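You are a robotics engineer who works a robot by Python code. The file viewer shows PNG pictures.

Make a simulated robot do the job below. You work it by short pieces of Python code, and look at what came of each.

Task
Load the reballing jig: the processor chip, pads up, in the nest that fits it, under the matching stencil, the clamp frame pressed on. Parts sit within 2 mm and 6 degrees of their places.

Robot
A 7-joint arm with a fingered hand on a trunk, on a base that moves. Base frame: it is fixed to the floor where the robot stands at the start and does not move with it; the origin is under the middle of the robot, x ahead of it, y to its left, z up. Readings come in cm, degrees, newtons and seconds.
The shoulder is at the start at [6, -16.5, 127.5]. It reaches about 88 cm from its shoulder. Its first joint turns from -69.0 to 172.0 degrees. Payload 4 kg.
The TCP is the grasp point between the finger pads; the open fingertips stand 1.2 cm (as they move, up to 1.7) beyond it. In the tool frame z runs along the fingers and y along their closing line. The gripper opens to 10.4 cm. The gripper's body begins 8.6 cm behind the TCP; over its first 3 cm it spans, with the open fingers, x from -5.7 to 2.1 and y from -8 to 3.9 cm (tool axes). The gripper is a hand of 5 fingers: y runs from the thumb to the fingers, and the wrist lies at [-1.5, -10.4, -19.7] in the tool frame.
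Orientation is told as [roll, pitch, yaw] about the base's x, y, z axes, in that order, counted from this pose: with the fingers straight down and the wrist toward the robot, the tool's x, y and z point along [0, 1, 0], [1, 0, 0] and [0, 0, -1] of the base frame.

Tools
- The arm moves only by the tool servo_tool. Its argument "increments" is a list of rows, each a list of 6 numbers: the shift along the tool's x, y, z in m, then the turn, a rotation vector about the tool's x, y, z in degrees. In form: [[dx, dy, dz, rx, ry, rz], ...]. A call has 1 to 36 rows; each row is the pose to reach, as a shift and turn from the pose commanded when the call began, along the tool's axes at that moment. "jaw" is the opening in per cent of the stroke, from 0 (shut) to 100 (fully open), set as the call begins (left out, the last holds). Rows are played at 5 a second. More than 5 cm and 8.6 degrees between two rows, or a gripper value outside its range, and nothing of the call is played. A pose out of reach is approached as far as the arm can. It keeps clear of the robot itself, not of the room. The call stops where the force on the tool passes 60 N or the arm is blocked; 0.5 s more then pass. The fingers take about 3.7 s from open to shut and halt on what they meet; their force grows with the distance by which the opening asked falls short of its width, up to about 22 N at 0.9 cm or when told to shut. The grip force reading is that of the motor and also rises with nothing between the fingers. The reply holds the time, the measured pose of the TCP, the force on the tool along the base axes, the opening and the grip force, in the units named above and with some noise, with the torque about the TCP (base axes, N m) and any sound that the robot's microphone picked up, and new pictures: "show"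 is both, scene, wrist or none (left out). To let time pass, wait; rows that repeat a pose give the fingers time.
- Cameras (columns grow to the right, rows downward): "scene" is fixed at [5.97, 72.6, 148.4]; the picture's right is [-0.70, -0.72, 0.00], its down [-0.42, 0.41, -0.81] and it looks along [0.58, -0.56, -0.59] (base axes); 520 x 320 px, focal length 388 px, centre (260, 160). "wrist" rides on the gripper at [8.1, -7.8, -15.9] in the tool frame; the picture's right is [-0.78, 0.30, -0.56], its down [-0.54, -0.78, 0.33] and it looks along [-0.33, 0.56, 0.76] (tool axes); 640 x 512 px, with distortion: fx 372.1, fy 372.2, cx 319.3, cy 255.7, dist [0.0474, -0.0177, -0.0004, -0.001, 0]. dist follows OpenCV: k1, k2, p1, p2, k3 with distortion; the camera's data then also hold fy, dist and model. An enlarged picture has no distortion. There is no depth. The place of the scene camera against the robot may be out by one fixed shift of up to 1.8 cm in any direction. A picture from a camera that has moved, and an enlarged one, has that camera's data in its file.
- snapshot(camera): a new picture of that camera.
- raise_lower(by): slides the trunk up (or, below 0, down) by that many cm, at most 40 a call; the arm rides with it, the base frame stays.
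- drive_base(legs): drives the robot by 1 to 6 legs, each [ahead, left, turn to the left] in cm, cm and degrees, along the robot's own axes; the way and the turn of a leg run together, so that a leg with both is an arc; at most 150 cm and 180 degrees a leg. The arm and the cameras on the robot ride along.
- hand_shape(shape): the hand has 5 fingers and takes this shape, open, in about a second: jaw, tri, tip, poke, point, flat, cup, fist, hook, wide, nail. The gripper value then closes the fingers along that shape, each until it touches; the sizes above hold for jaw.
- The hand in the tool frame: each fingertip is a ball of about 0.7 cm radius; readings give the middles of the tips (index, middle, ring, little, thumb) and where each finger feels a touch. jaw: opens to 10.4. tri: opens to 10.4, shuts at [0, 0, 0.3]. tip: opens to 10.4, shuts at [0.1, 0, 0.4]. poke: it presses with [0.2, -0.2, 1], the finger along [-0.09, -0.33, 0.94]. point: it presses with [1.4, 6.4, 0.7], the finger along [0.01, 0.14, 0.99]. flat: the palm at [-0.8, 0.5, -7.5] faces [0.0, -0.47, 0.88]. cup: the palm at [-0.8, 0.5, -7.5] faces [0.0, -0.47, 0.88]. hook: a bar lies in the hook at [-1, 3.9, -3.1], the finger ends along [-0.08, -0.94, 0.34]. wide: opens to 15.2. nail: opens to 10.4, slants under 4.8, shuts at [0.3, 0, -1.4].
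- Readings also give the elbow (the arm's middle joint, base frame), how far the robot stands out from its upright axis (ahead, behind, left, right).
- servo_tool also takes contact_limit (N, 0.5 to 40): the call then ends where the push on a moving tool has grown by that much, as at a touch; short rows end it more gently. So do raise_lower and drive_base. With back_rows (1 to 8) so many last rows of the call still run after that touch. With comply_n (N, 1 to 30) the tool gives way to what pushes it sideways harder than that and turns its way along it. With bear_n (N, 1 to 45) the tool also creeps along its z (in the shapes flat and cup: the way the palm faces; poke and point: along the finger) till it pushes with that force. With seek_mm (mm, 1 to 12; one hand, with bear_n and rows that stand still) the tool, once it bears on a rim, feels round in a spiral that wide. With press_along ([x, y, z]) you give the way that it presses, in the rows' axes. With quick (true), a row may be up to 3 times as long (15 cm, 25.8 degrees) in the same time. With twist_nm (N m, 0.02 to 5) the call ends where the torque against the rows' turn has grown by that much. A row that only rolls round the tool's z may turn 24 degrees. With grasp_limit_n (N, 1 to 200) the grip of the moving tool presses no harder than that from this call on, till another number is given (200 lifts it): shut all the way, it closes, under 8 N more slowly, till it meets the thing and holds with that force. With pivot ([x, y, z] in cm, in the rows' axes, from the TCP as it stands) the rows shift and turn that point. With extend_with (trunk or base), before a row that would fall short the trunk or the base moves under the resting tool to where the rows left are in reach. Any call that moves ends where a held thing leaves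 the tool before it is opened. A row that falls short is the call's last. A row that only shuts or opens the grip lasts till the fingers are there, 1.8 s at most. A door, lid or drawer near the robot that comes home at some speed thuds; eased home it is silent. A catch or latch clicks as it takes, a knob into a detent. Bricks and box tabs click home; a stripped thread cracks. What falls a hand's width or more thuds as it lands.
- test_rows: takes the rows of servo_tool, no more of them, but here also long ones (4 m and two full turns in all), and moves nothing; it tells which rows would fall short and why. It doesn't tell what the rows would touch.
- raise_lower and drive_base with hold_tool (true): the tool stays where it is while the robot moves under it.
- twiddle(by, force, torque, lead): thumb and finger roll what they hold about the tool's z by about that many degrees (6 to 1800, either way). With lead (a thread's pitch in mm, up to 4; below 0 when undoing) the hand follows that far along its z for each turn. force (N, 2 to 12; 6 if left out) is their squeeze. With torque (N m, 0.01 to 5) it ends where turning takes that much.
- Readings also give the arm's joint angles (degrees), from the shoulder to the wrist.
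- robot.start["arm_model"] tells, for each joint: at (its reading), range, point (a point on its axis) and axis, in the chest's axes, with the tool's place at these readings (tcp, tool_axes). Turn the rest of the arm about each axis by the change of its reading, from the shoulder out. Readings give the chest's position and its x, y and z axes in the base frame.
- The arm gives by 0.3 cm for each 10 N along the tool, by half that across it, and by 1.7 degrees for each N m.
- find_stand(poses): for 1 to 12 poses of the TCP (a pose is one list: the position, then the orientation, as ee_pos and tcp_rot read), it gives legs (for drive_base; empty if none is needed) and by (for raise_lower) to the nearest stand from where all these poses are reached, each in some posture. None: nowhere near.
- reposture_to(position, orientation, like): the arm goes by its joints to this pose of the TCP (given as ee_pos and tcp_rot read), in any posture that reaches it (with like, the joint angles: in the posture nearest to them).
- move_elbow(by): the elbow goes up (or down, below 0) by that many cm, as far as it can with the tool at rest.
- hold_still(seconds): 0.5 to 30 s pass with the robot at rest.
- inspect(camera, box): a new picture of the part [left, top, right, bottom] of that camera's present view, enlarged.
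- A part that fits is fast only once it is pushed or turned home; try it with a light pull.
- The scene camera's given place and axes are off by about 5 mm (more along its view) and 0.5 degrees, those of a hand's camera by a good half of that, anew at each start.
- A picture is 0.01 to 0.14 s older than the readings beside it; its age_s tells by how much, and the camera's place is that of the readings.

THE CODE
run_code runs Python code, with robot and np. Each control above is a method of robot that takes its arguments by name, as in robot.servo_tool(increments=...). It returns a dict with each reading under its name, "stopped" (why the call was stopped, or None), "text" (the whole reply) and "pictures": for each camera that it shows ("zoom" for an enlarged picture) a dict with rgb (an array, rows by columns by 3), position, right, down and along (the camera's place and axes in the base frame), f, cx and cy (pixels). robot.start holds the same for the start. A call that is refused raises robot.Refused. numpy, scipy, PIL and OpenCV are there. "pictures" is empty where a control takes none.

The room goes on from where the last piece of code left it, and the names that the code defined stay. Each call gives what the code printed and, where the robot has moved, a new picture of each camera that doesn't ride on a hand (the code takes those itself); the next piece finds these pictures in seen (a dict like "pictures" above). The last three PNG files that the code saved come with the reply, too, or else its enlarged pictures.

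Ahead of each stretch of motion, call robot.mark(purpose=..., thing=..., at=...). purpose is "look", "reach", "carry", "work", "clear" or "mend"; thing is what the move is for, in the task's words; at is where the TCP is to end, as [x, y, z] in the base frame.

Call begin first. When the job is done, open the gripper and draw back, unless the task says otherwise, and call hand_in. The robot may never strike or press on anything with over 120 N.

Request:
begin()

```text
The code runs in /workdir/runs/start0.
time_s: 0.0
ee_pos: [41.15, -33.86, 100.83]
tcp_rot: [0.1, 0.0, 0.0]
contact_force: [-0.3, 0.4, -0.4]
torque: [0.03, 0.0, 0.01]
gripper_width: 10.37
grasp_force: 0.0
shape: jaw
fingertips: [[0.6, 5.73, 0.29], [-1.11, 5.91, 0.39], [-2.82, 5.82, 0.0], [-4.3, 5.73, -1.92], [-0.02, -5.92, 0.27]]
joint angles: [84.1, 97.6, -98.9, 130.2, 54.9, -49.2, 45.4]
elbow: [3.6, -50.44, 127.34]
trunk travel left (down, up): [-77.0, 14.0]
robot x, y, heading: [-0.03, -0.06, -0.0]
stands out: [48.8, 24.0, 24.0, 57.7]
chest position: [0.17, -0.41, 127.54]
chest axes: [[1.0, 0.0, -0.0009], [0.0, 1.0, 0.0038], [0.0009, -0.0038, 1.0]]
at 0 s; pictures: scene
```

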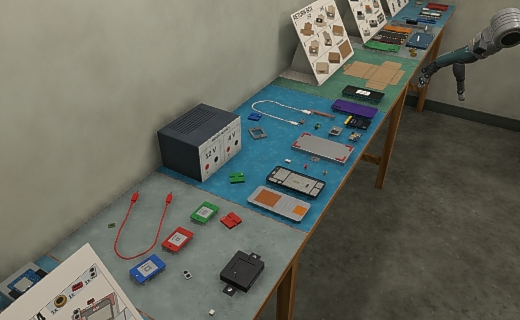

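```python
from PIL import Image
print(robot.start.keys())
print(robot.start['arm_model'])
s=robot.snapshot(camera='scene')
p=s['pictures']['scene']
print({k:v for k,v in p.items() if k!='rgb'})
Image.fromarray(p['rgb']).resize((1560,960),Image.LANCZOS).save('a.png')
z=robot.inspect(camera='scene',box=[110,180,290,320])
print({k:v for k,v in z['pictures']['zoom'].items() if k!='rgb'}, z['pictures']['zoom']['rgb'].shape)
Image.fromarray(z['pictures']['zoom']['rgb']).save('b.png')
w=robot.snapshot(camera='wrist')
Image.fromarray(w['pictures']['wrist']['rgb']).save('c.png')
```

```text
dict_keys(['stopped', 'text', 'time_s', 'ee_pos', 'tcp_rot', 'contact_force', 'torque', 'gripper_width', 'grasp_force', 'shape', 'fingertips', 'joint angles', 'elbow', 'trunk travel left (down, up)', 'robot x, y, heading', 'stands out', 'chest position', 'chest axes', 'pictures', 'arm_model'])
{'at': [84.13, 97.59, -98.94, 130.16, 54.86, -49.2, 45.44], 'range': [[-66.0, 170.0], [-23.0, 147.0], [-147.0, 147.0], [2.0, 144.0], [-164.0, 164.0], [-115.0, 115.0], [-172.0, 172.0]], 'point': [[5.88, -9.02, 0.03], [5.88, -16.02, 0.06], [4.54, -26.13, 0.23], [3.33, -49.98, 0.13], [12.73, -46.15, -2.26], [30.51, -34.43, -6.72], [33.83, -34.46, -11.11]], 'axis': [[0.0, -1.0, 0.0038], [-0.1013, -0.0037, -0.9948], [-0.1315, -0.9912, 0.0171], [0.2534, -0.0169, 0.9672], [0.8173, 0.5387, -0.2047], [0.5691, -0.6985, 0.4339], [0.6027, -0.0046, -0.7979]], 'slides': [False, False, False, False, False, False, False], 'tcp': [40.98, -33.05, -26.44], 'tool_axes': [[-0.0007, 1.0, -0.0063], [1.0, 0.0007, 0.0011], [0.0011, -0.0063, -1.0]]}
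{'position': array([  5.97,  72.6 , 148.4 ]), 'right': array([-0.6979, -0.7162,  0.    ]), 'down': array([-0.4227,  0.412 , -0.8072]), 'along': array([ 0.5781, -0.5634, -0.5903]), 'f': 387.8, 'cx': 260.0, 'cy': 160.0, 'age_s': 0.048}
{'position': array([  5.97,  72.6 , 148.4 ]), 'right': array([-0.6979, -0.7162,  0.    ]), 'down': array([-0.4227,  0.412 , -0.8072]), 'along': array([ 0.5781, -0.5634, -0.5903]), 'f': 886.3, 'cx': 397.1, 'cy': -45.7, 'age_s': 0.048} (320, 520, 3)
at 0 s; pictures: a.png, b.png, c.png
```

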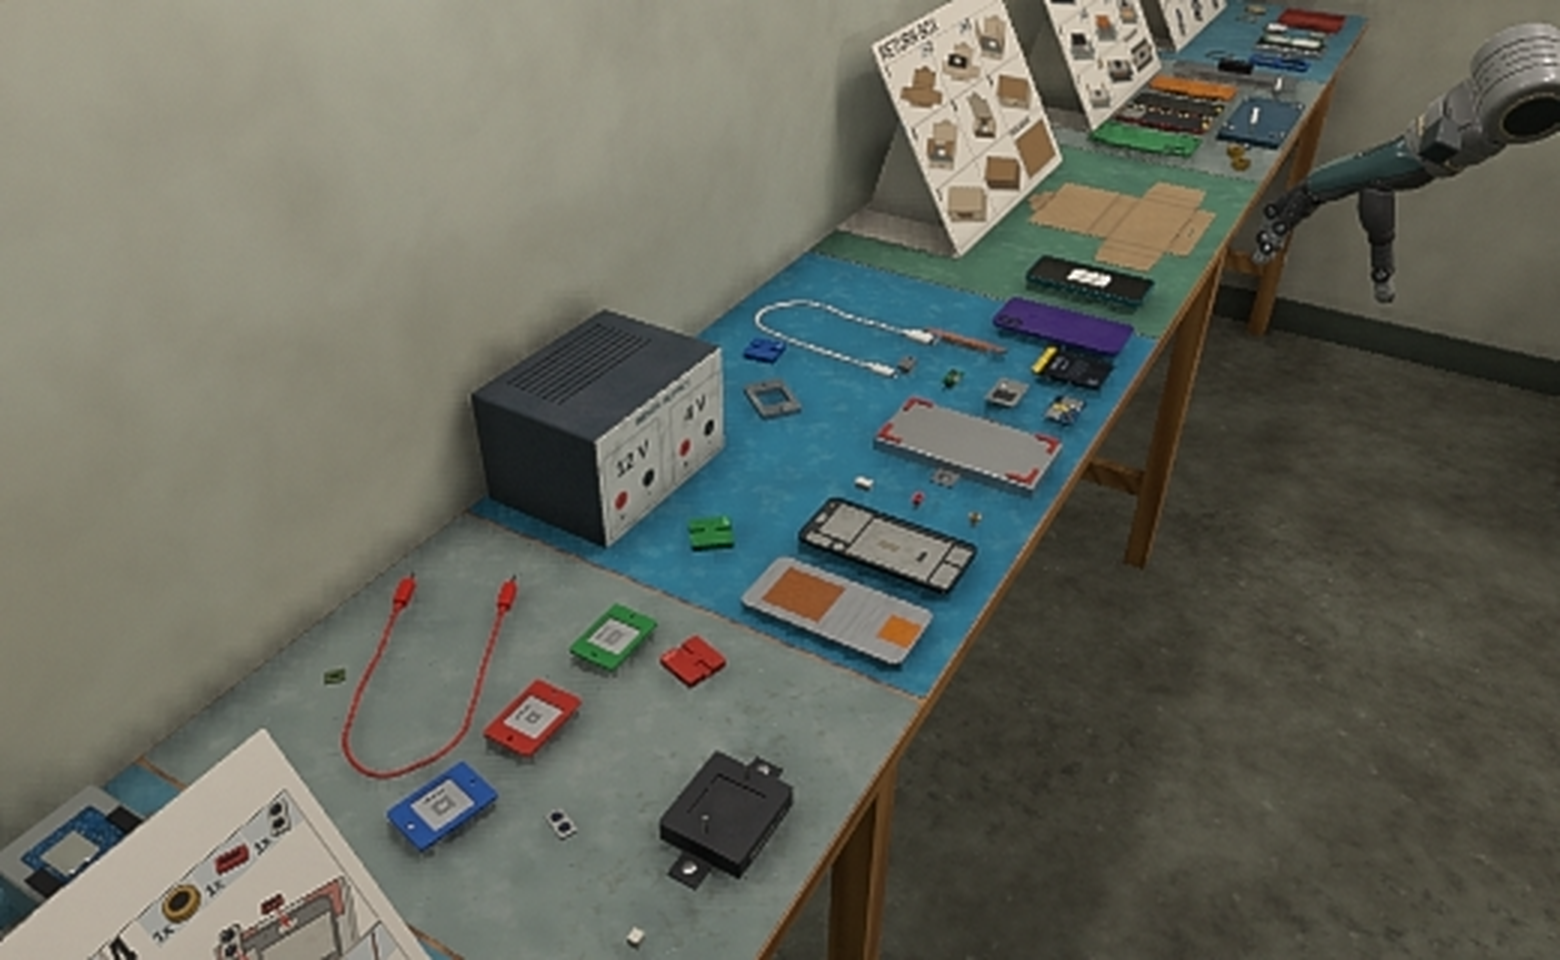

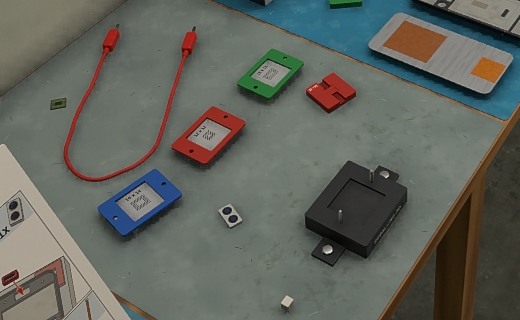

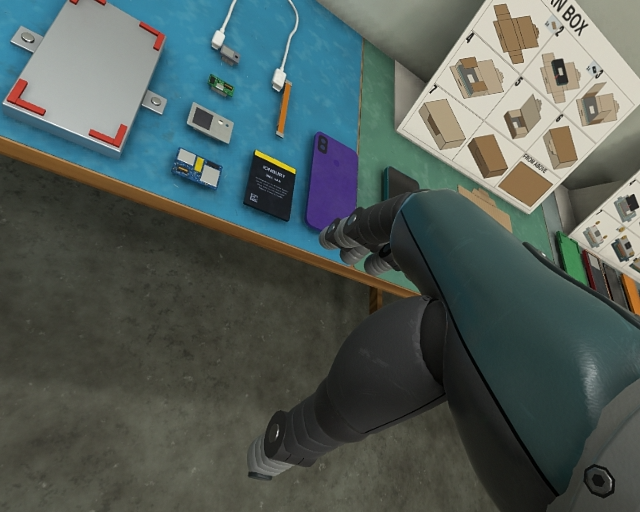

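```python
def zoom(cam,cx,cy,w,h=None):
    if h is None: h=w*(320/520 if cam=='scene' else 512/640)
    z=robot.inspect(camera=cam,box=[cx-w/2,cy-h/2,cx+w/2,cy+h/2])
    return z['pictures']['zoom']
def sheet(ps,name,cols=3,scale=1):
    ims=[Image.fromarray(p['rgb']) if isinstance(p,dict) else p for p in ps]
    w,h=ims[0].size; w=int(w*scale);h=int(h*scale)
    rows=(len(ims)+cols-1)//cols
    S=Image.new('RGB',(w*cols,h*rows))
    for i,im in enumerate(ims): S.paste(im.resize((w,h),Image.LANCZOS),((i%cols)*w,(i//cols)*h))
    S.save(name)
pts={'jig':(242,271,80),'sg':(204,212,44),'sr':(178,239,48),'sb':(147,269,56),'nr':(231,220,40),'ng':(237,178,40),'nb':(255,116,40),'frame':(257,133,40),'chip?':(111,225,40)}
Z={k:zoom('scene',*v) for k,v in pts.items()}
sheet(list(Z.values()),'a.png')
pts2={'a':(187,274,40),'b':(212,307,40),'c':(300,162,50),'d':(320,166,50),'e':(340,133,50),'f':(310,123,50)}
Z2={k:zoom('scene',*v) for k,v in pts2.items()}
sheet(list(Z2.values()),'b.png')
for k,v in Z.items(): print(k,v['f'],v['cx'],v['cy'])
```

```text
jig 2520.5 377.0 -561.5
sg 4582.7 921.8 -454.5
sr 4192.1 1146.5 -694.1
sb 3600.7 1309.3 -852.1
nr 5041.0 637.0 -620.0
ng 5041.0 559.0 -74.0
nb 5041.0 325.0 732.0
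frame 5041.0 299.0 511.0
chip? 5041.0 2197.0 -685.0
at 0 s; pictures: a.png, b.png
```

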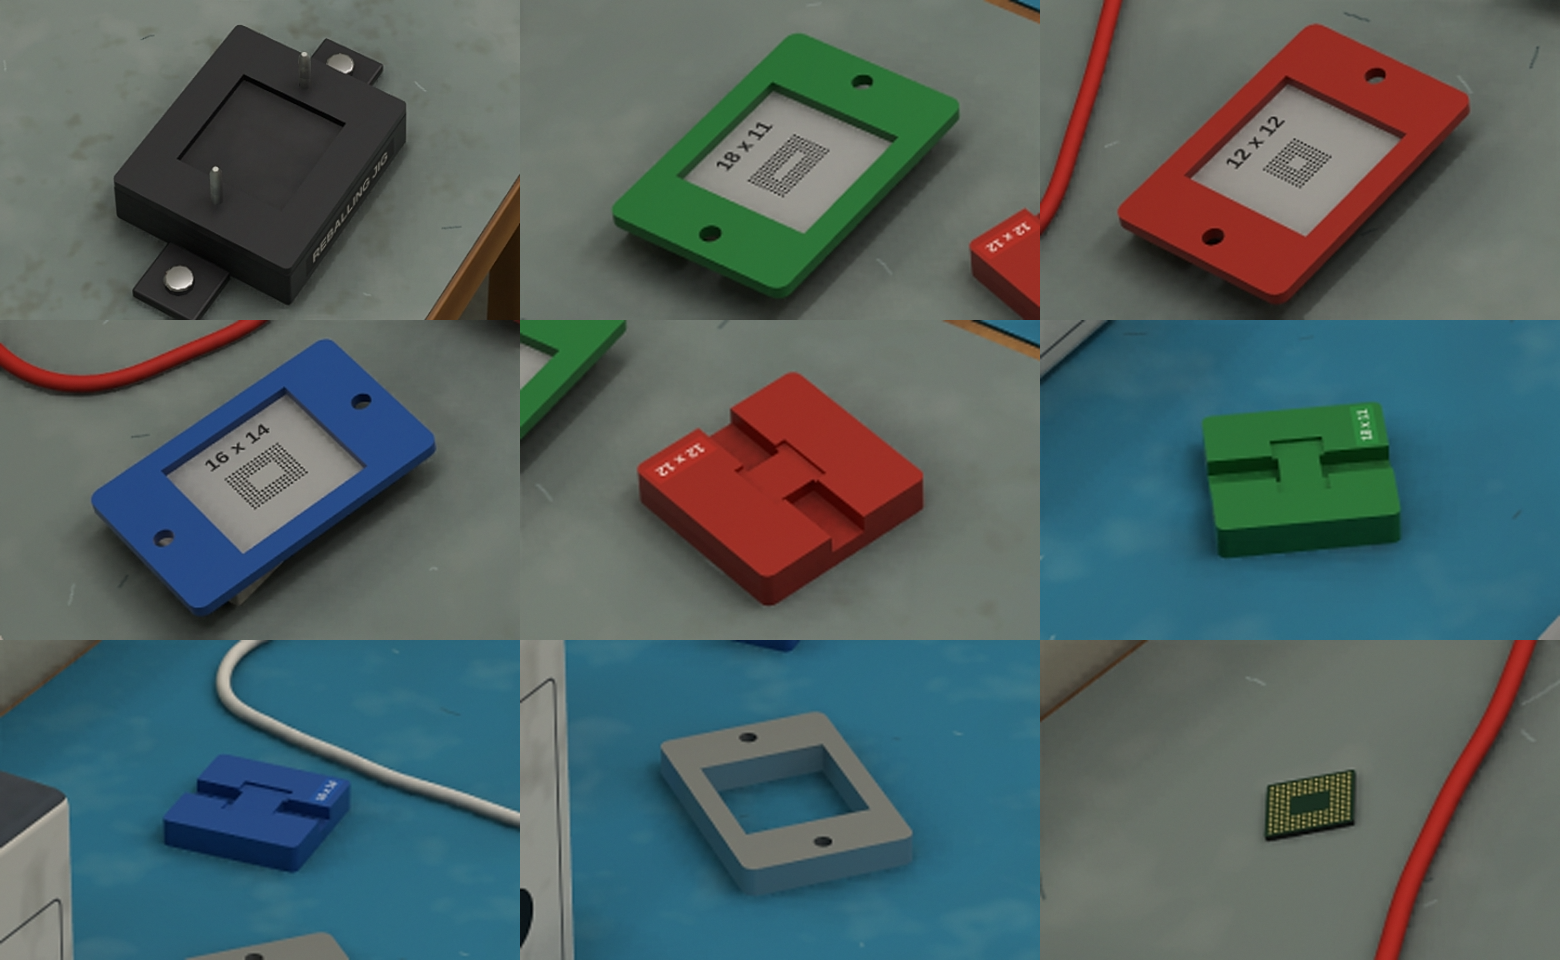

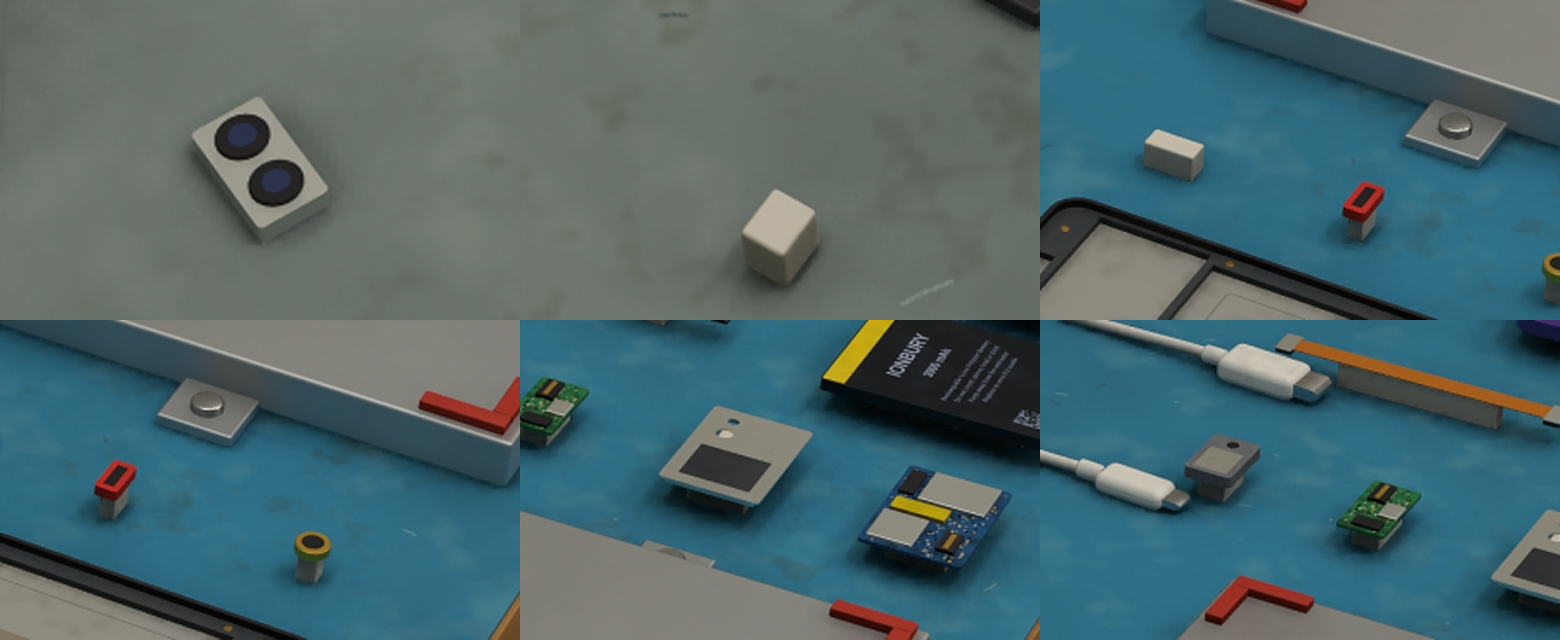

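```python
import cv2
from scipy.spatial.transform import Rotation as Rot
def ray(p,u,v):
    if 'dist' in p and p.get('dist') is not None:
        K=np.array([[p['f'],0,p['cx']],[0,p.get('fy',p['f']),p['cy']],[0,0,1]])
        x,y=cv2.undistortPoints(np.array([[[u,v]]],float),K,np.array(p['dist'],float))[0,0]
    else:
        x=(u-p['cx'])/p['f'];y=(v-p['cy'])/p['f']
    d=x*np.array(p['right'])+y*np.array(p['down'])+np.array(p['along'])
    return np.array(p['position'],float),d/np.linalg.norm(d)
def onz(p,u,v,z):
    o,d=ray(p,u,v); return o+d*(z-o[2])/d[2]
def tri(rs):
    A=np.zeros((3,3));b=np.zeros(3)
    for o,d in rs:
        M=np.eye(3)-np.outer(d,d);A+=M;b+=M@o
    x=np.linalg.solve(A,b)
    return x,[np.linalg.norm(np.cross(x-o,d)) for o,d in rs]
def proj(p,P):
    P=np.atleast_2d(P)-np.array(p['position'])
    c=np.stack([P@np.array(p['right']),P@np.array(p['down']),P@np.array(p['along'])],-1)
    x=c[:,0]/c[:,2];y=c[:,1]/c[:,2]
    if 'dist' in p and p.get('dist') is not None:
        k1,k2,p1,p2,k3=p['dist'];r2=x*x+y*y;g=1+k1*r2+k2*r2**2+k3*r2**3
        x,y=x*g+2*p1*x*y+p2*(r2+2*x*x),y*g+p1*(r2+2*y*y)+2*p2*x*y
    return np.stack([p['cx']+p['f']*x,p['cy']+p.get('fy',p['f'])*y],-1)
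W0=w['pictures']['wrist'];S0=p
print({k:v for k,v in W0.items() if k!='rgb'})
wz=[zoom('wrist',54,50,106),zoom('wrist',210,125,106),zoom('wrist',270,185,106),zoom('wrist',100,125,106)]
sheet(wz,'a.png',cols=2)
sz=[zoom('scene',315,160,44),zoom('scene',335,131,44),zoom('scene',357,123,44),zoom('scene',347,150,44)]
sheet(sz,'b.png',cols=2)
```

```text
{'position': array([ 33.3 , -25.58, 116.69]), 'right': array([ 0.2979, -0.7768,  0.5548]), 'down': array([-0.776 , -0.5355, -0.3332]), 'along': array([ 0.5559, -0.3312, -0.7624]), 'f': 372.1, 'cx': 319.3, 'cy': 255.7, 'fy': 372.2, 'dist': array([ 0.0474, -0.0177, -0.0004, -0.001 ,  0.    ]), 'model': 'radial', 'age_s': 0.046}
at 0 s; pictures: a.png, b.png
```

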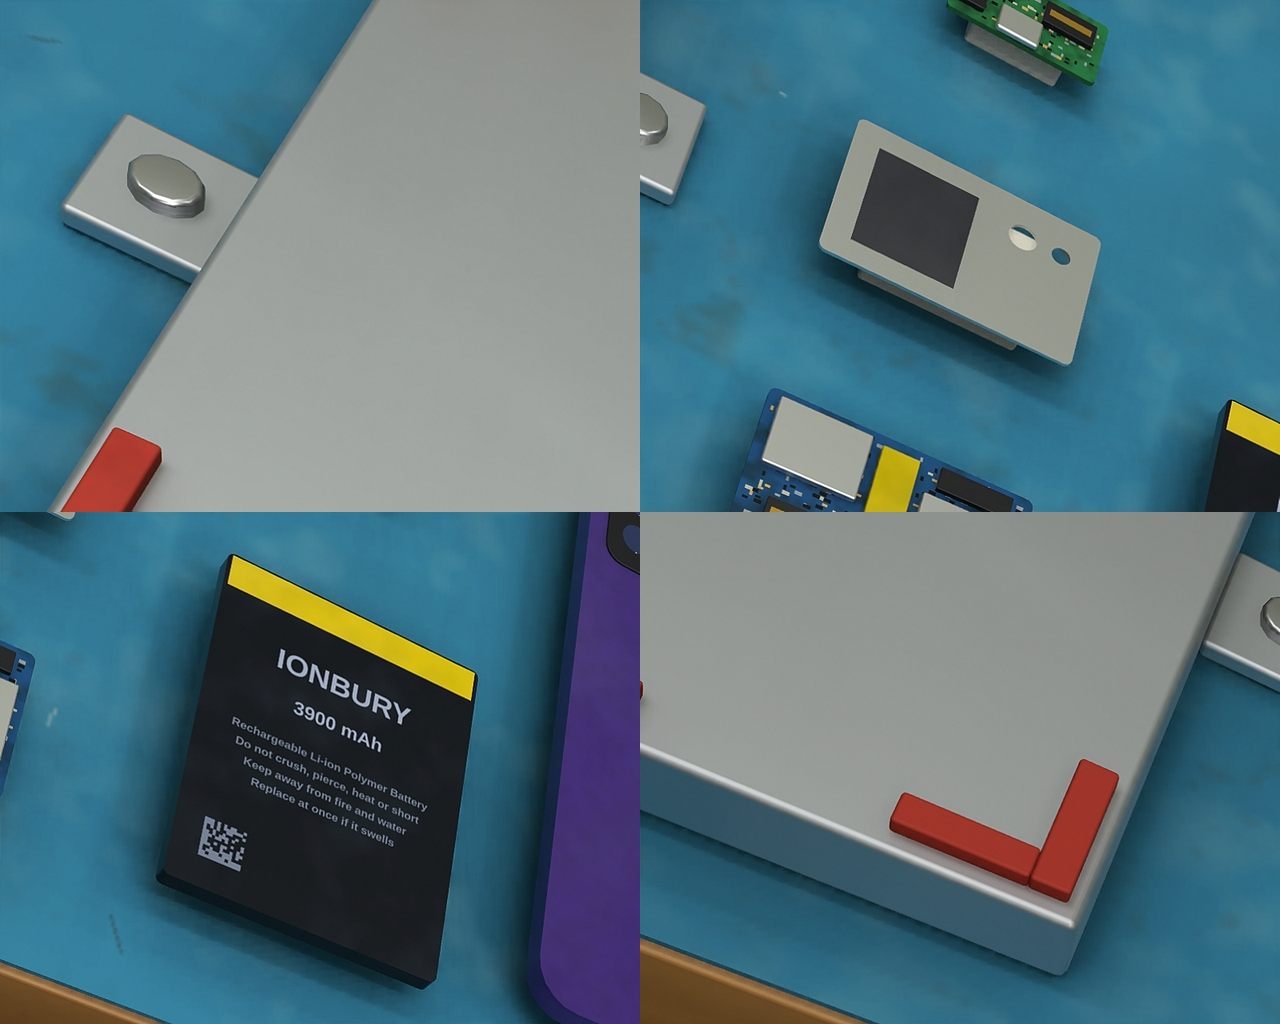

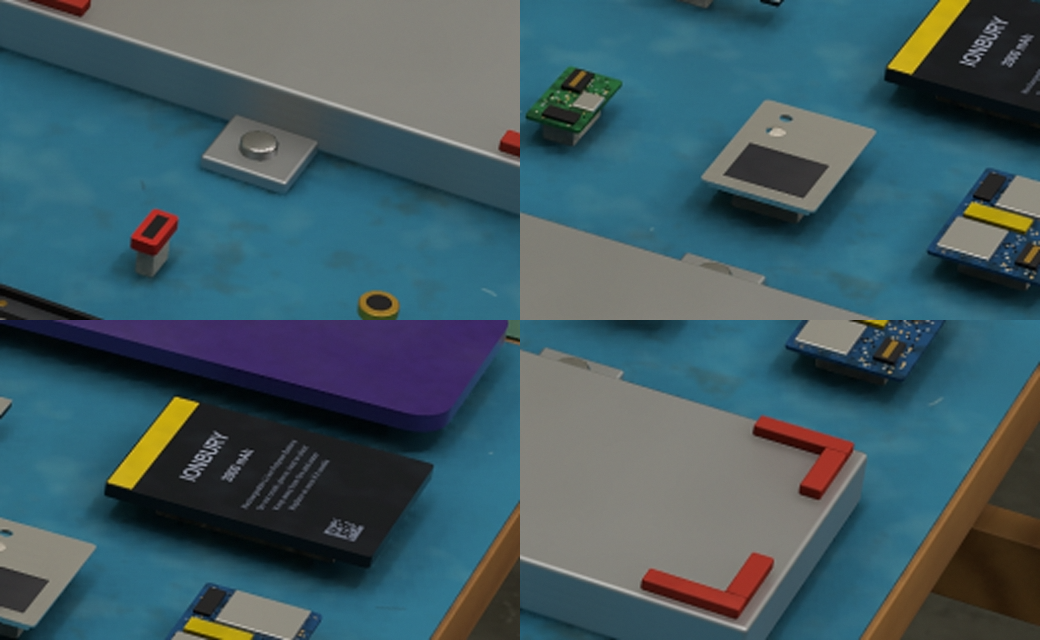

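```python
pairs=[((0,166,177),(0,259,141)),((1,1022-640,237),(1,776-520,132)),((1,1060-640,256),(1,787-520,118)),((1,880-640,149),(1,724-520,174)),((1,953-640,288),(1,829-520,165)),
((2,233,555-512),(2,106,485-320)),((2,471,699-512),(2,199,402-320)),((3,1070-640,893-512),(3,853-520,441-320))]
for (i,u,v),(j,a,b) in pairs:
    r1=ray(wz[i],u,v);r2=ray(sz[j],a,b)
    x,e=tri([r1,r2]);print(x.round(2),np.round(e,2))
```

```text
[61.78 -4.81 80.2 ] [0.06 0.06]
[ 67.96 -22.66  80.34] [0.02 0.02]
[ 68.16 -23.45  80.36] [0.01 0.01]
[ 67.48 -19.65  80.44] [0.01 0.01]
[ 65.78 -22.23  80.36] [0.02 0.02]
[ 67.9  -27.83  80.25] [0.04 0.04]
[ 68.82 -33.78  80.23] [0.02 0.02]
[ 56.55 -16.87  81.17] [0.15 0.15]
at 0 s; pictures: none, as the robot has not moved
```

```python
from PIL import ImageDraw
def rect(p,c,z,half,n=520,grid=1.0,marks=()):
    # top view: up = +x, left = +y
    s=2*half/n
    jj,ii=np.meshgrid(np.arange(n),np.arange(n))
    X=c[0]+half-(ii+.5)*s;Y=c[1]+half-(jj+.5)*s
    uv=proj(p,np.stack([X.ravel(),Y.ravel(),np.full(n*n,z)],-1)).reshape(n,n,2).astype(np.float32)
    im=cv2.remap(p['rgb'],uv[...,0]-PO,uv[...,1]-PO,cv2.INTER_CUBIC)
    im=Image.fromarray(im);d=ImageDraw.Draw(im,'RGBA')
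    if grid:
        for g in np.arange(np.ceil((c[0]-half)/grid),(c[0]+half)/grid)*grid:
            r=(c[0]+half-g)/s;d.line([0,r,n,r],fill=(255,255,0,50));d.text((2,r),'%.1f'%g,fill=(255,255,0,255))
        for g in np.arange(np.ceil((c[1]-half)/grid),(c[1]+half)/grid)*grid:
            r=(c[1]+half-g)/s;d.line([r,0,r,n],fill=(255,255,0,50));d.text((r+2,2),'%.1f'%g,fill=(255,255,0,255))
    for m in marks:
        r=(c[0]+half-m[0])/s;q=(c[1]+half-m[1])/s
        d.line([q-5,r,q+5,r],fill=(255,0,255,255));d.line([q,r-5,q,r+5],fill=(255,0,255,255))
    return im
PO=0.5
ZT=79.4
hh={'jig':2.0,'sg':1.0,'sr':1.0,'sb':1.0,'nr':.8,'ng':.8,'nb':.8,'frame':.8,'chip?':.15}
hf={'jig':7,'sg':5,'sr':5,'sb':5,'nr':3.5,'ng':3.5,'nb':3.5,'frame':5,'chip?':2}
ims=[]
for k in Z:
    c=onz(Z[k],260,160,ZT+hh[k]);print(k,c.round(2))
    ims.append(rect(Z[k],c,ZT+hh[k],hf[k]))
sheet(ims,'a.png')
```

```text
jig [45.9  38.97 81.4 ]
sg [66.54 33.2  80.4 ]
sr [63.59 43.05 80.4 ]
sb [61.11 52.72 80.4 ]
nr [59.84 30.06 80.2 ]
ng [71.14 18.09 80.2 ]
nb [92.82 -9.58 80.2 ]
frame [84.24 -2.3  80.2 ]
chip? [79.55 51.81 79.55]
at 0 s; pictures: a.png
```

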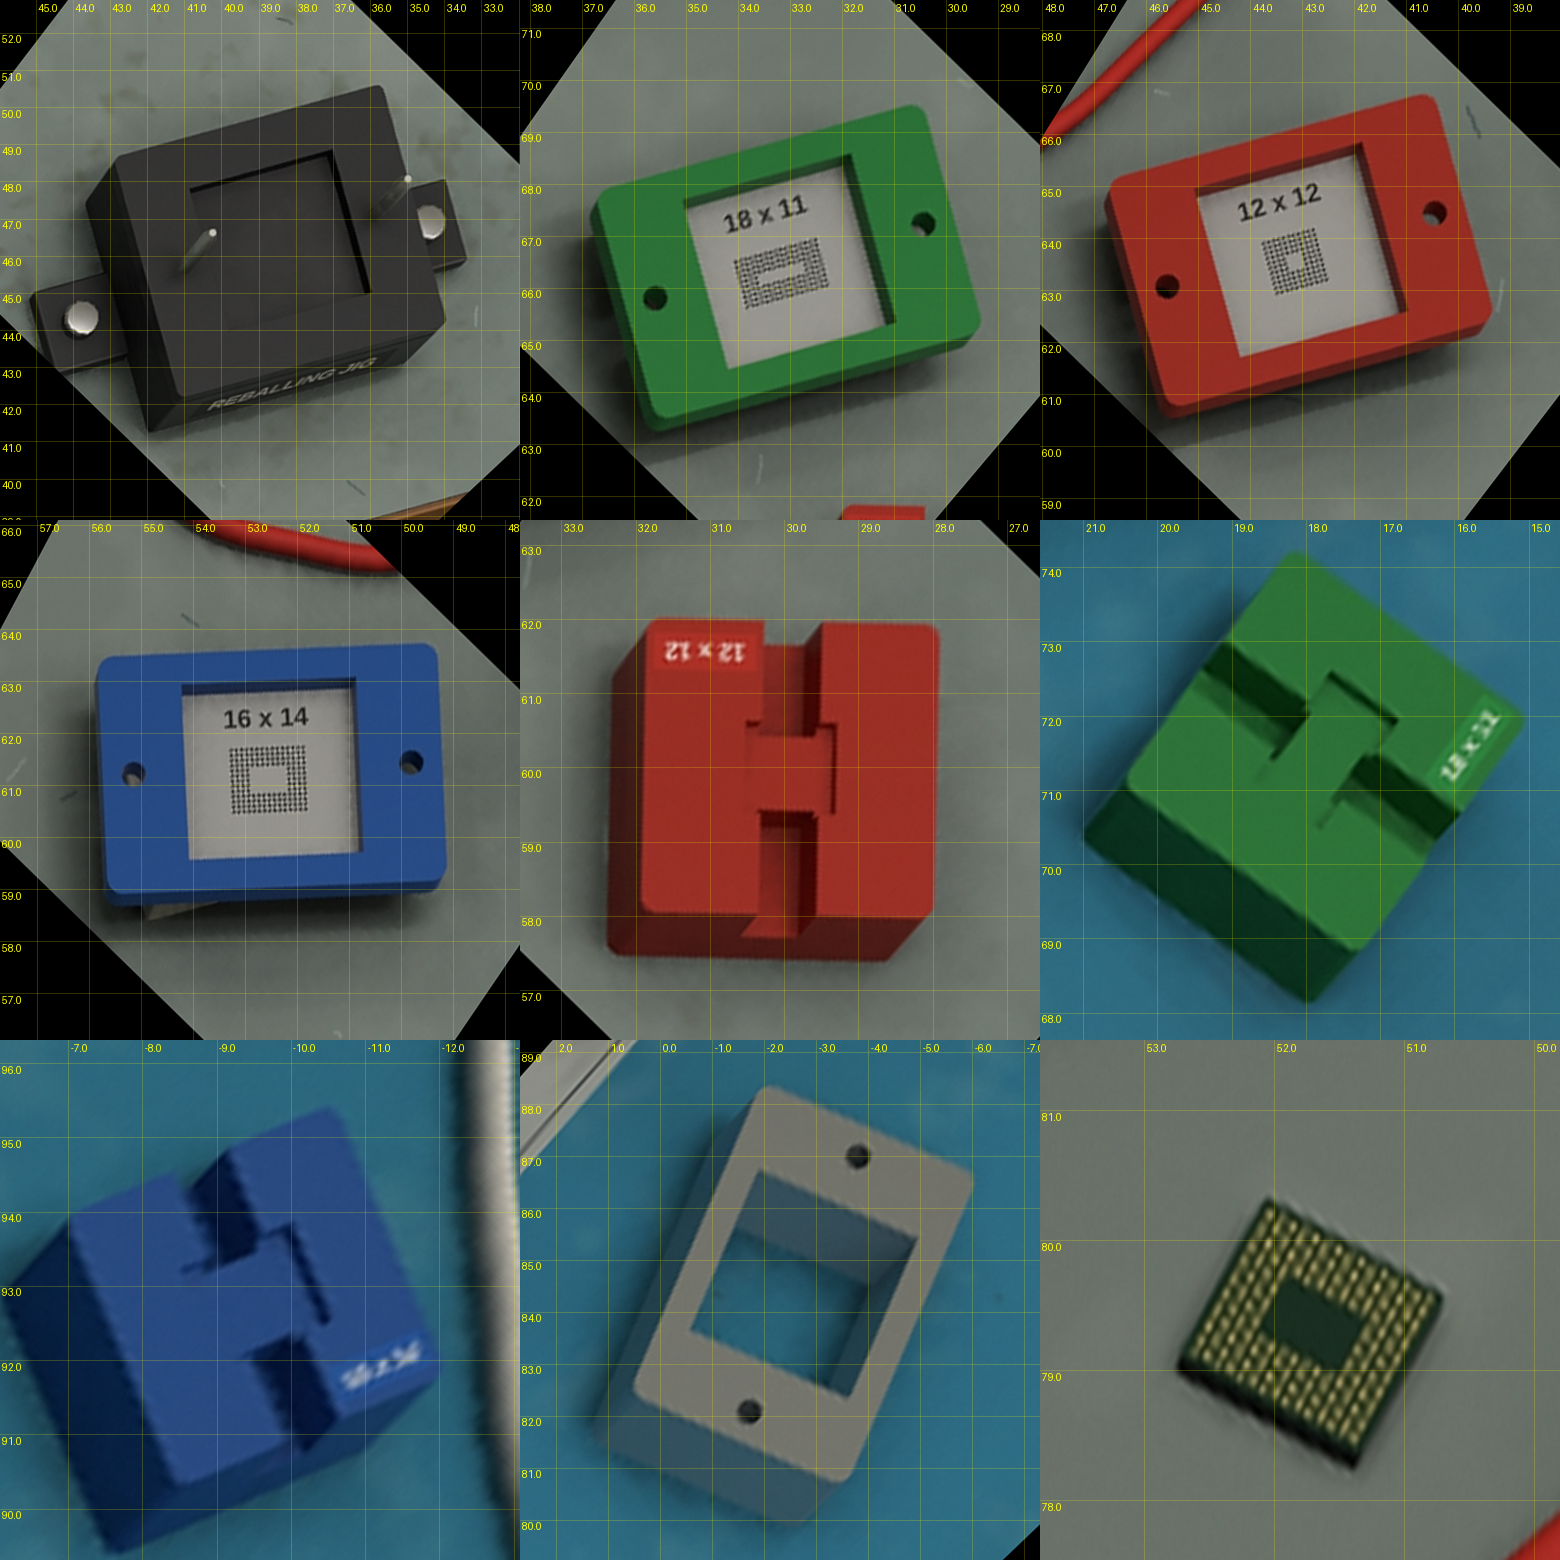

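```python
tiles=[]
for r in range(4):
    for c in range(4):
        tiles.append(zoom('scene',65+130*c,40+80*r,130))
big=np.vstack([np.hstack([tiles[r*4+c]['rgb'] for c in range(4)]) for r in range(4)])
BIG0=dict(S0);BIG0.update(rgb=big,f=S0['f']*4,cx=1040,cy=640)
Image.fromarray(big).save('a.png')
rect(BIG0,(72,20),ZT,50,n=1400,grid=5).save('b.png')
sheet([zoom('wrist',350,240,130),zoom('wrist',280,440,130)],'c.png',cols=2)
```

```text
at 0 s; pictures: b.png, c.png
```

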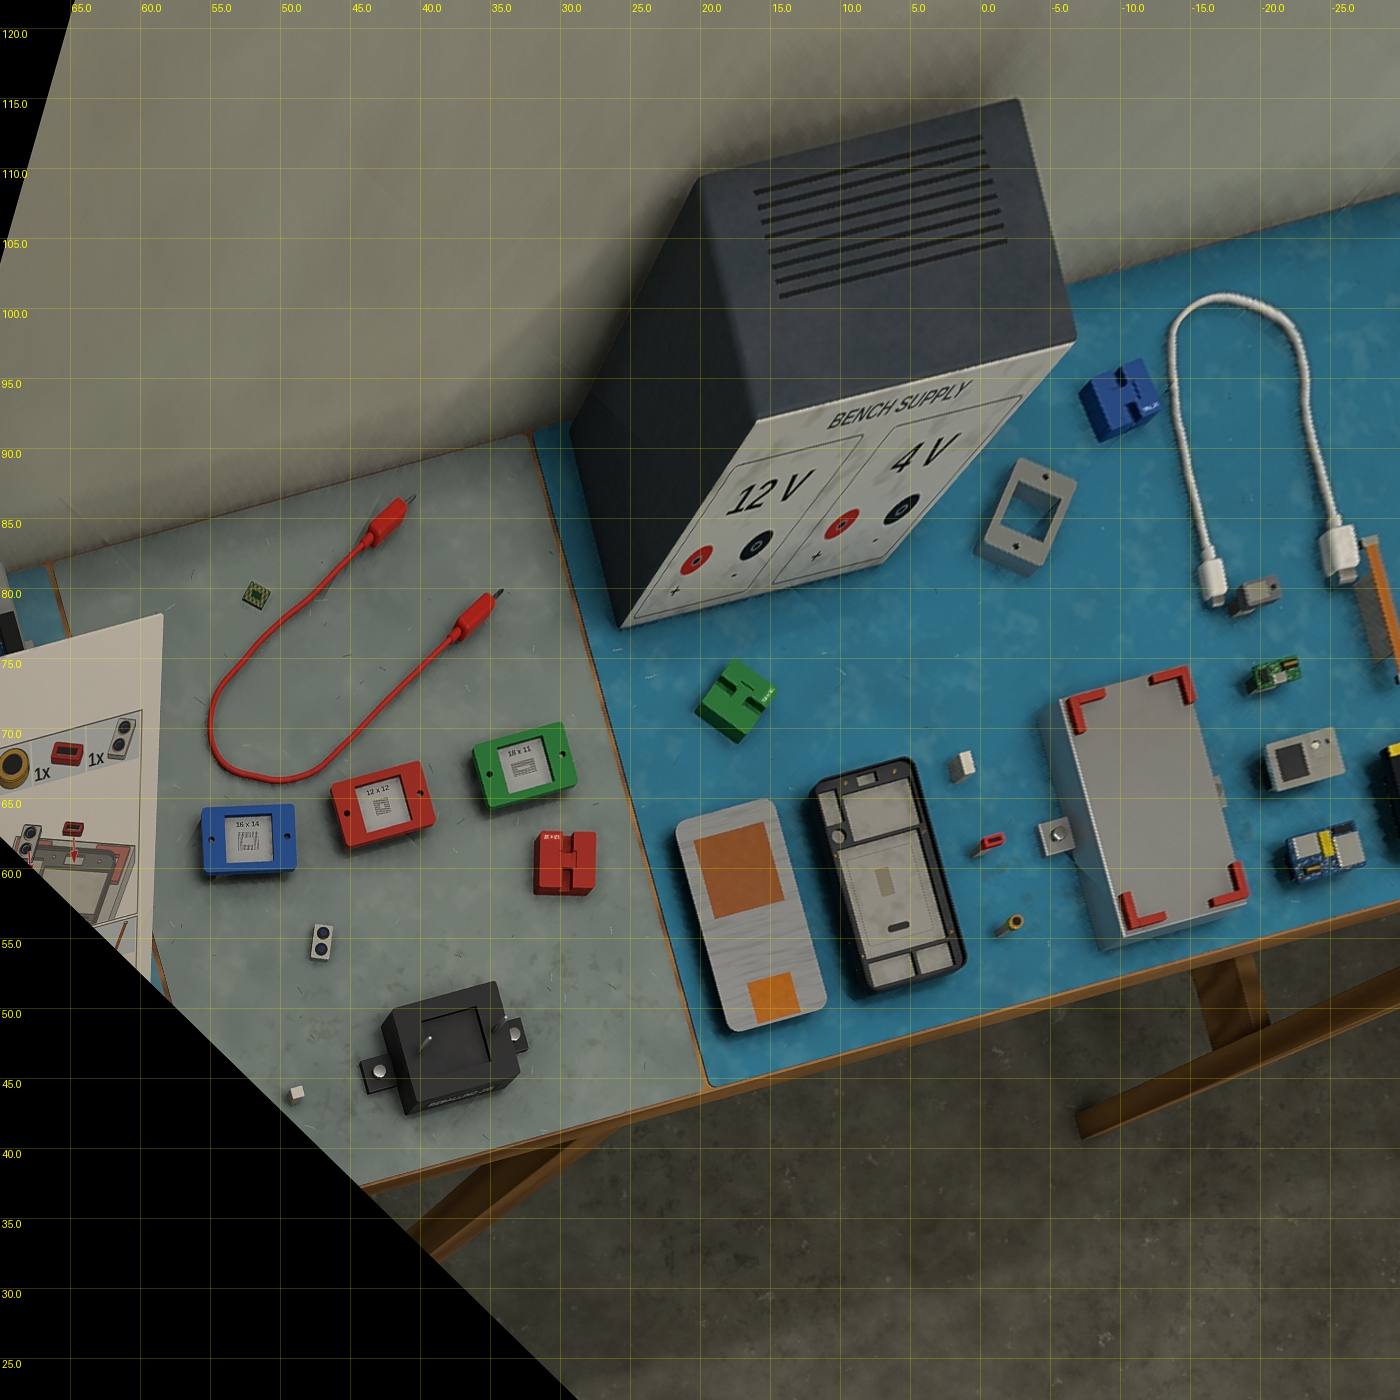

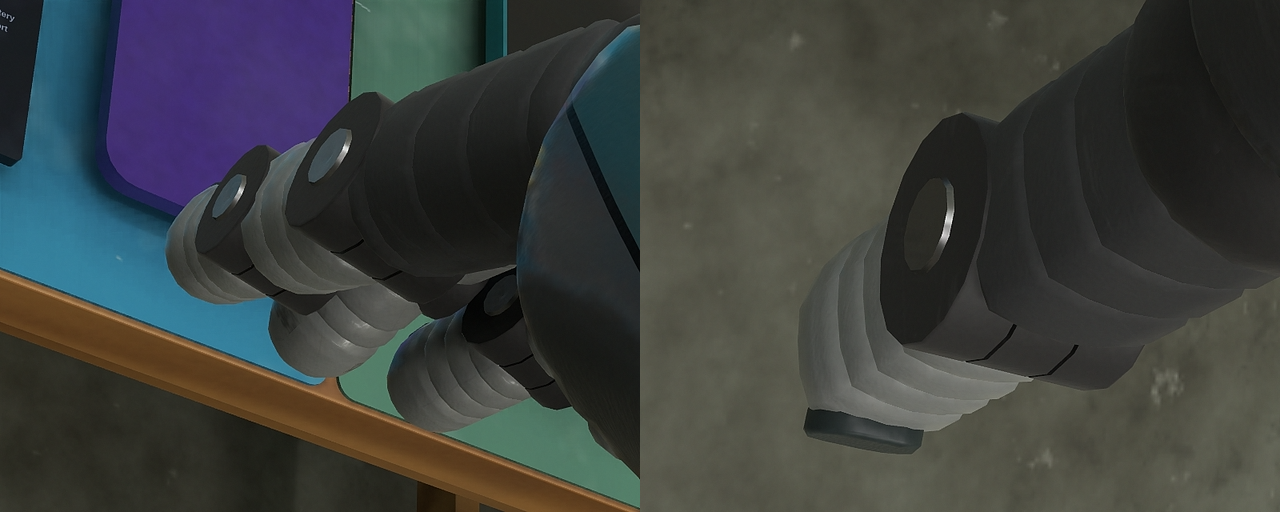

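```python
poses={'nest':[92.9,-9.5,80.5,0,0,22],'jig':[46.3,38.6,82.5,0,0,15],'jigup':[46.3,38.6,92,0,0,15],'chip':[79.45,51.7,79,0,0,-29],'sten':[61.3,52.5,80.7,0,0,2],'frame':[84.5,-2.8,80.6,0,0,67]}
print(robot.find_stand(poses=list(poses.values()))['text'])
print(robot.find_stand(poses=[poses[k] for k in ['nest','jig','jigup','frame']])['text'])
print(robot.find_stand(poses=[poses[k] for k in ['chip','jig','jigup','sten']])['text'])
print(robot.find_stand(poses=[poses[k] for k in ['nest','frame']])['text'])
Image.fromarray(big).crop((0,500,1300,1280)).save('a.png')
Image.fromarray(big).crop((900,0,2080,800)).save('b.png')
```

```text
legs: [[22.5, 7.5, 0.0], [0.0, 0.0, 60.0]]
by: -20.0
legs: [[22.5, 7.5, 0.0], [0.0, 0.0, 15.0]]
by: -20.0
legs: [[22.5, 67.5, 0.0]]
by: 0.0
legs: [[30.0, -7.5, 0.0]]
by: -10.0
at 0 s; pictures: scene, a.png, b.png
```

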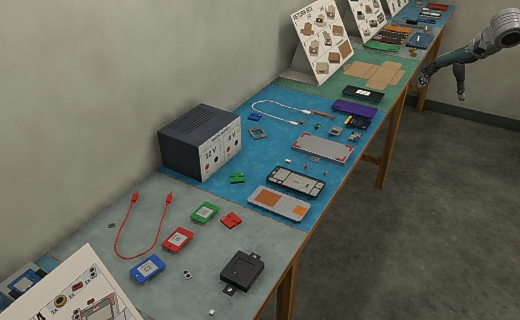

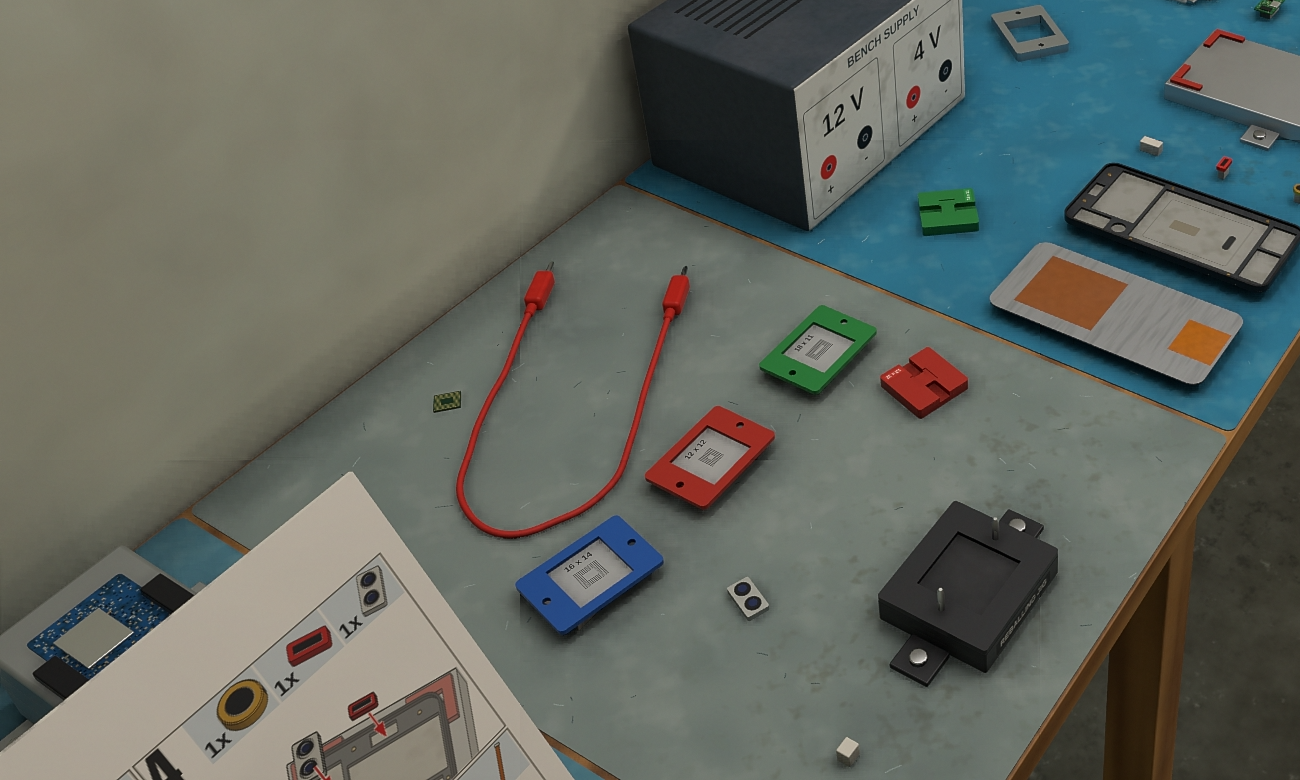

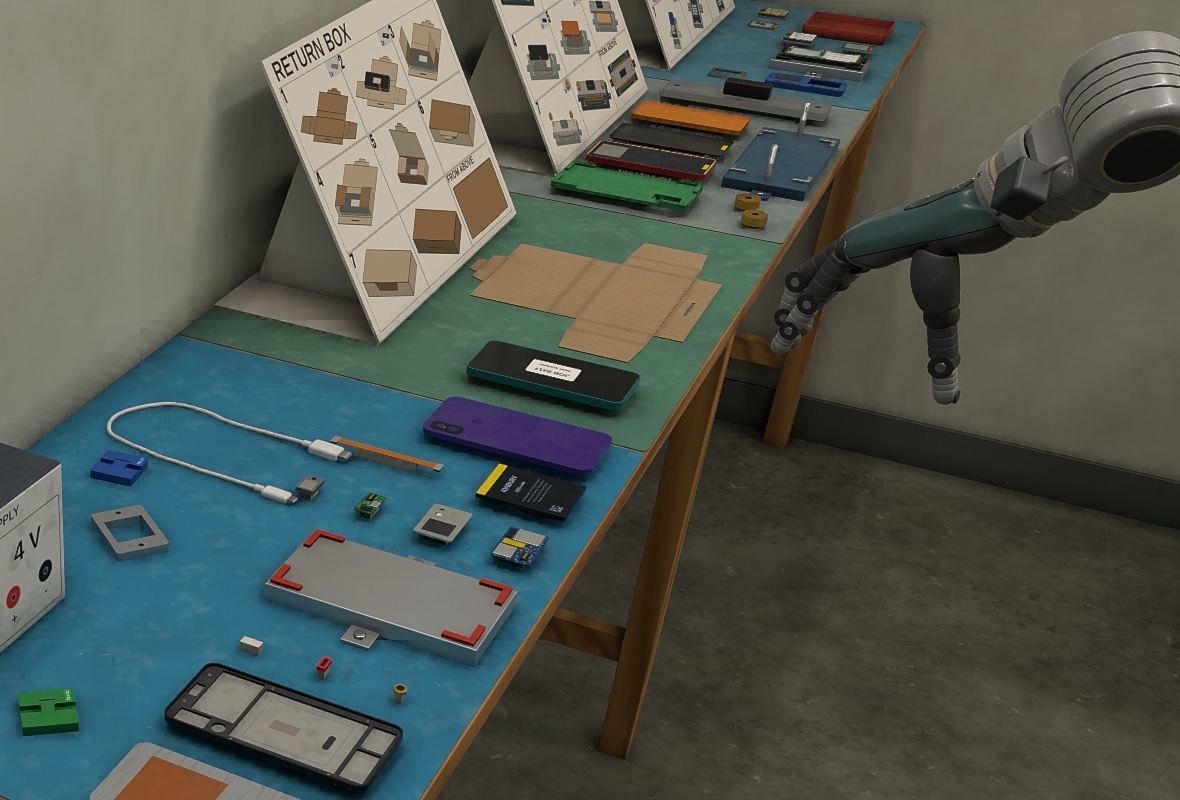

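```python
from scipy.optimize import least_squares
AM=robot.start['arm_model']
R0=np.array([[0,1,0],[1,0,0],[0,0,-1]],float).T
def Rof(rpy): return Rot.from_euler('xyz',rpy,degrees=True).as_matrix()@R0
def rpyof(R): return Rot.from_matrix(R@R0.T).as_euler('xyz',degrees=True)
AX=np.array(AM['axis']);AX/=np.linalg.norm(AX,axis=1)[:,None];PT=np.array(AM['point']);Q0=np.array(AM['at']);RG=np.array(AM['range'])
TA=np.array(AM['tool_axes']).T
def fk(q):
    R=np.eye(3);t=np.zeros(3);pts=[]
    for i in range(7):
        pts.append(R@PT[i]+t)
        Ri=Rot.from_rotvec(AX[i]*np.radians(q[i]-Q0[i])).as_matrix()
        t=R@(PT[i]-Ri@PT[i])+t;R=R@Ri
    return R@np.array(AM['tcp'])+t,R@TA,np.array(pts)
def ik(stand,pose,q0,ez=None):
    x,y,h,zc=stand;Rc=Rot.from_euler('z',h,degrees=True).as_matrix();c=np.array([x,y,zc])
    P=Rc.T@(np.array(pose[:3])-c);Rt=Rc.T@Rof(pose[3:])
    def f(q):
        p,R,pts=fk(q)
        r=[*(p-P),*(Rot.from_matrix(R@Rt.T).as_rotvec()*30),*((q-q0)*0.001)]
        if ez is not None: r.append((pts[3,2]+zc-ez)*0.02)
        return r
    s=least_squares(f,np.clip(q0,RG[:,0]+.1,RG[:,1]-.1),bounds=(RG[:,0],RG[:,1]))
    p,R,pts=fk(s.x)
    return s.x,np.linalg.norm(s.fun[:6]),(Rc@pts.T).T+c
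for stand in [(22.5,7.5,60,107.5),(21,10,45,107.5),(21,10,60,112),(22,5,75,112),(20,15,30,107.5)]:
    print(stand,'n',stand[0]*.966+stand[1]*.259)
    q=Q0.copy()
    for k in ['nest','jigup','jig','chip','jig','sten','jig','frame']:
        q,e,pp=ik(stand,poses[k],q,ez=103)
        print('  ',k,q.round(0),round(e,2),'elbow',pp[3].round(0),'sh',pp[1].round(0))
```

```text
(22.5, 7.5, 60, 107.5) n 23.6775
   nest [ 102.  129. -104.   91.   81.  -48.    3.] 0.0 elbow [ 54. -26. 103.] sh [ 39.   5. 108.]
   jigup [ 104.   28.  -94.  133.   81. -115.  145.] 0.01 elbow [ 67.  24. 115.] sh [ 39.   5. 108.]
   jig [  88.   27. -100.  132.   63. -115.  147.] 0.0 elbow [ 67.  25. 106.] sh [ 39.   5. 108.]
   chip [  82.   28.  -91.   57.   54. -100.  118.] 0.0 elbow [ 67.  24. 103.] sh [ 39.   5. 108.]
   jig [  88.   27. -100.  132.   63. -115.  147.] 0.0 elbow [ 67.  25. 106.] sh [ 39.   5. 108.]
   sten [  82.   29.  -91.   94.   51. -105.  120.] 0.0 elbow [ 67.  23. 103.] sh [ 39.   5. 108.]
   jig [  88.   27. -100.  132.   63. -115.  147.] 0.0 elbow [ 67.  25. 106.] sh [ 39.   5. 108.]
   frame [ 103.  131. -105.   97.  107.  -59.  -47.] 0.0 elbow [ 53. -26. 102.] sh [ 39.   5. 108.]
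(21, 10, 45, 107.5) n 22.875999999999998
   nest [ 112.  109. -116.   86.   82.  -48.    3.] 0.0 elbow [ 54. -26. 103.] sh [ 36.   3. 108.]
   jigup [ 100.   17.  -89.  129.   75. -115.  137.] 0.01 elbow [ 65.  20. 113.] sh [ 36.   3. 108.]
   jig [  86.   17.  -97.  129.   58. -115.  138.] 0.0 elbow [ 65.  21. 105.] sh [ 36.   3. 108.]
   chip [ 83.   8. -92.  43.  53. -95. 110.] 0.0 elbow [ 62.  25. 103.] sh [ 36.   3. 108.]
   jig [  86.   17.  -97.  129.   58. -115.  138.] 0.0 elbow [ 65.  21. 105.] sh [ 36.   3. 108.]
   sten [  82.   14.  -92.   88.   50. -102.  114.] 0.0 elbow [ 64.  22. 103.] sh [ 36.   3. 108.]
   jig [  86.   17.  -97.  129.   58. -115.  138.] 0.0 elbow [ 65.  21. 105.] sh [ 36.   3. 108.]
   frame [ 113.  111. -116.   93.  108.  -58.  -47.] 0.0 elbow [ 53. -27. 103.] sh [ 36.   3. 108.]
(21, 10, 60, 112) n 22.875999999999998
   nest [  82.  122. -110.   82.  -76.   27.  172.] 0.03 elbow [ 56. -22. 114.] sh [ 38.   7. 112.]
   jigup [-66. 147.  68. 139.  77. -99. 148.] 1.57 elbow [ 66.  22. 123.] sh [ 38.   7. 112.]
   jig [-66. 147.  49. 140.  63. -84. 153.] 5.05 elbow [ 66.  22. 123.] sh [ 38.   7. 112.]
   chip [-66. 147.  31.  83.  88. -65. 134.] 7.65 elbow [ 67.  22. 122.] sh [ 38.   7. 112.]
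   jig [-66. 147.  49. 140.  63. -84. 153.] 5.05 elbow [ 66.  22. 123.] sh [ 38.   7. 112.]
   sten [-66. 147.  43. 108.  69. -70. 135.] 6.13 elbow [ 66.  22. 123.] sh [ 38.   7. 112.]
   jig [-66. 147.  49. 140.  63. -84. 153.] 5.05 elbow [ 66.  22. 123.] sh [ 38.   7. 112.]
   frame [-65.  48.  68.  89. 103. -63. -54.] 0.0 elbow [ 51. -23. 103.] sh [ 38.   7. 112.]
(22, 5, 75, 112) n 22.546999999999997
   nest [  76.  136. -114.   86.  -70.   21.  172.] 0.02 elbow [ 57. -22. 117.] sh [ 39.   7. 112.]
   jigup [ -66.  139.   64.  137.   79. -103.  152.] 0.0 elbow [ 65.  25. 122.] sh [ 39.   7. 112.]
   jig [-66. 147.  44. 135.  68. -86. 161.] 1.42 elbow [ 63.  28. 123.] sh [ 39.   7. 112.]
   chip [-66. 147.  15.  73. 102. -62. 132.] 3.82 elbow [ 63.  28. 122.] sh [ 39.   7. 112.]
   jig [-66. 147.  44. 135.  68. -86. 161.] 1.42 elbow [ 63.  28. 123.] sh [ 39.   7. 112.]
   sten [-66. 147.  34.  99.  76. -70. 138.] 1.3 elbow [ 63.  28. 122.] sh [ 39.   7. 112.]
   jig [-66. 147.  44. 135.  68. -86. 161.] 1.42 elbow [ 63.  28. 123.] sh [ 39.   7. 112.]
   frame [  46.  132. -113.  112.  -90.   -9.  172.] 8.82 elbow [ 61. -16. 126.] sh [ 39.   7. 112.]
(20, 15, 30, 107.5) n 23.205000000000002
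   nest [ 61.  86. -72.  76.  94. -42.  -4.] 0.0 elbow [ 53. -23. 106.] sh [ 33.   4. 108.]
   jigup [  97.    9.  -86.  131.   72. -115.  131.] 0.01 elbow [ 64.  18. 112.] sh [ 33.   4. 108.]
   jig [  83.    9.  -96.  131.   53. -115.  132.] 0.0 elbow [ 64.  18. 103.] sh [ 33.   4. 108.]
   chip [ 82.  -6. -93.  38.  52. -92. 105.] 0.0 elbow [ 59.  25. 103.] sh [ 33.   4. 108.]
   jig [  83.    9.  -96.  131.   53. -115.  132.] 0.0 elbow [ 64.  18. 103.] sh [ 33.   4. 108.]
   sten [  83.    4.  -93.   88.   48. -100.  111.] 0.0 elbow [ 62.  21. 103.] sh [ 33.   4. 108.]
   jig [  83.    9.  -96.  131.   53. -115.  132.] 0.0 elbow [ 64.  18. 103.] sh [ 33.   4. 108.]
   frame [ 70.  89. -82.  83. 122. -53. -56.] 0.0 elbow [ 52. -24. 107.] sh [ 33.   4. 108.]
at 0 s; pictures: none, as the robot has not moved
```

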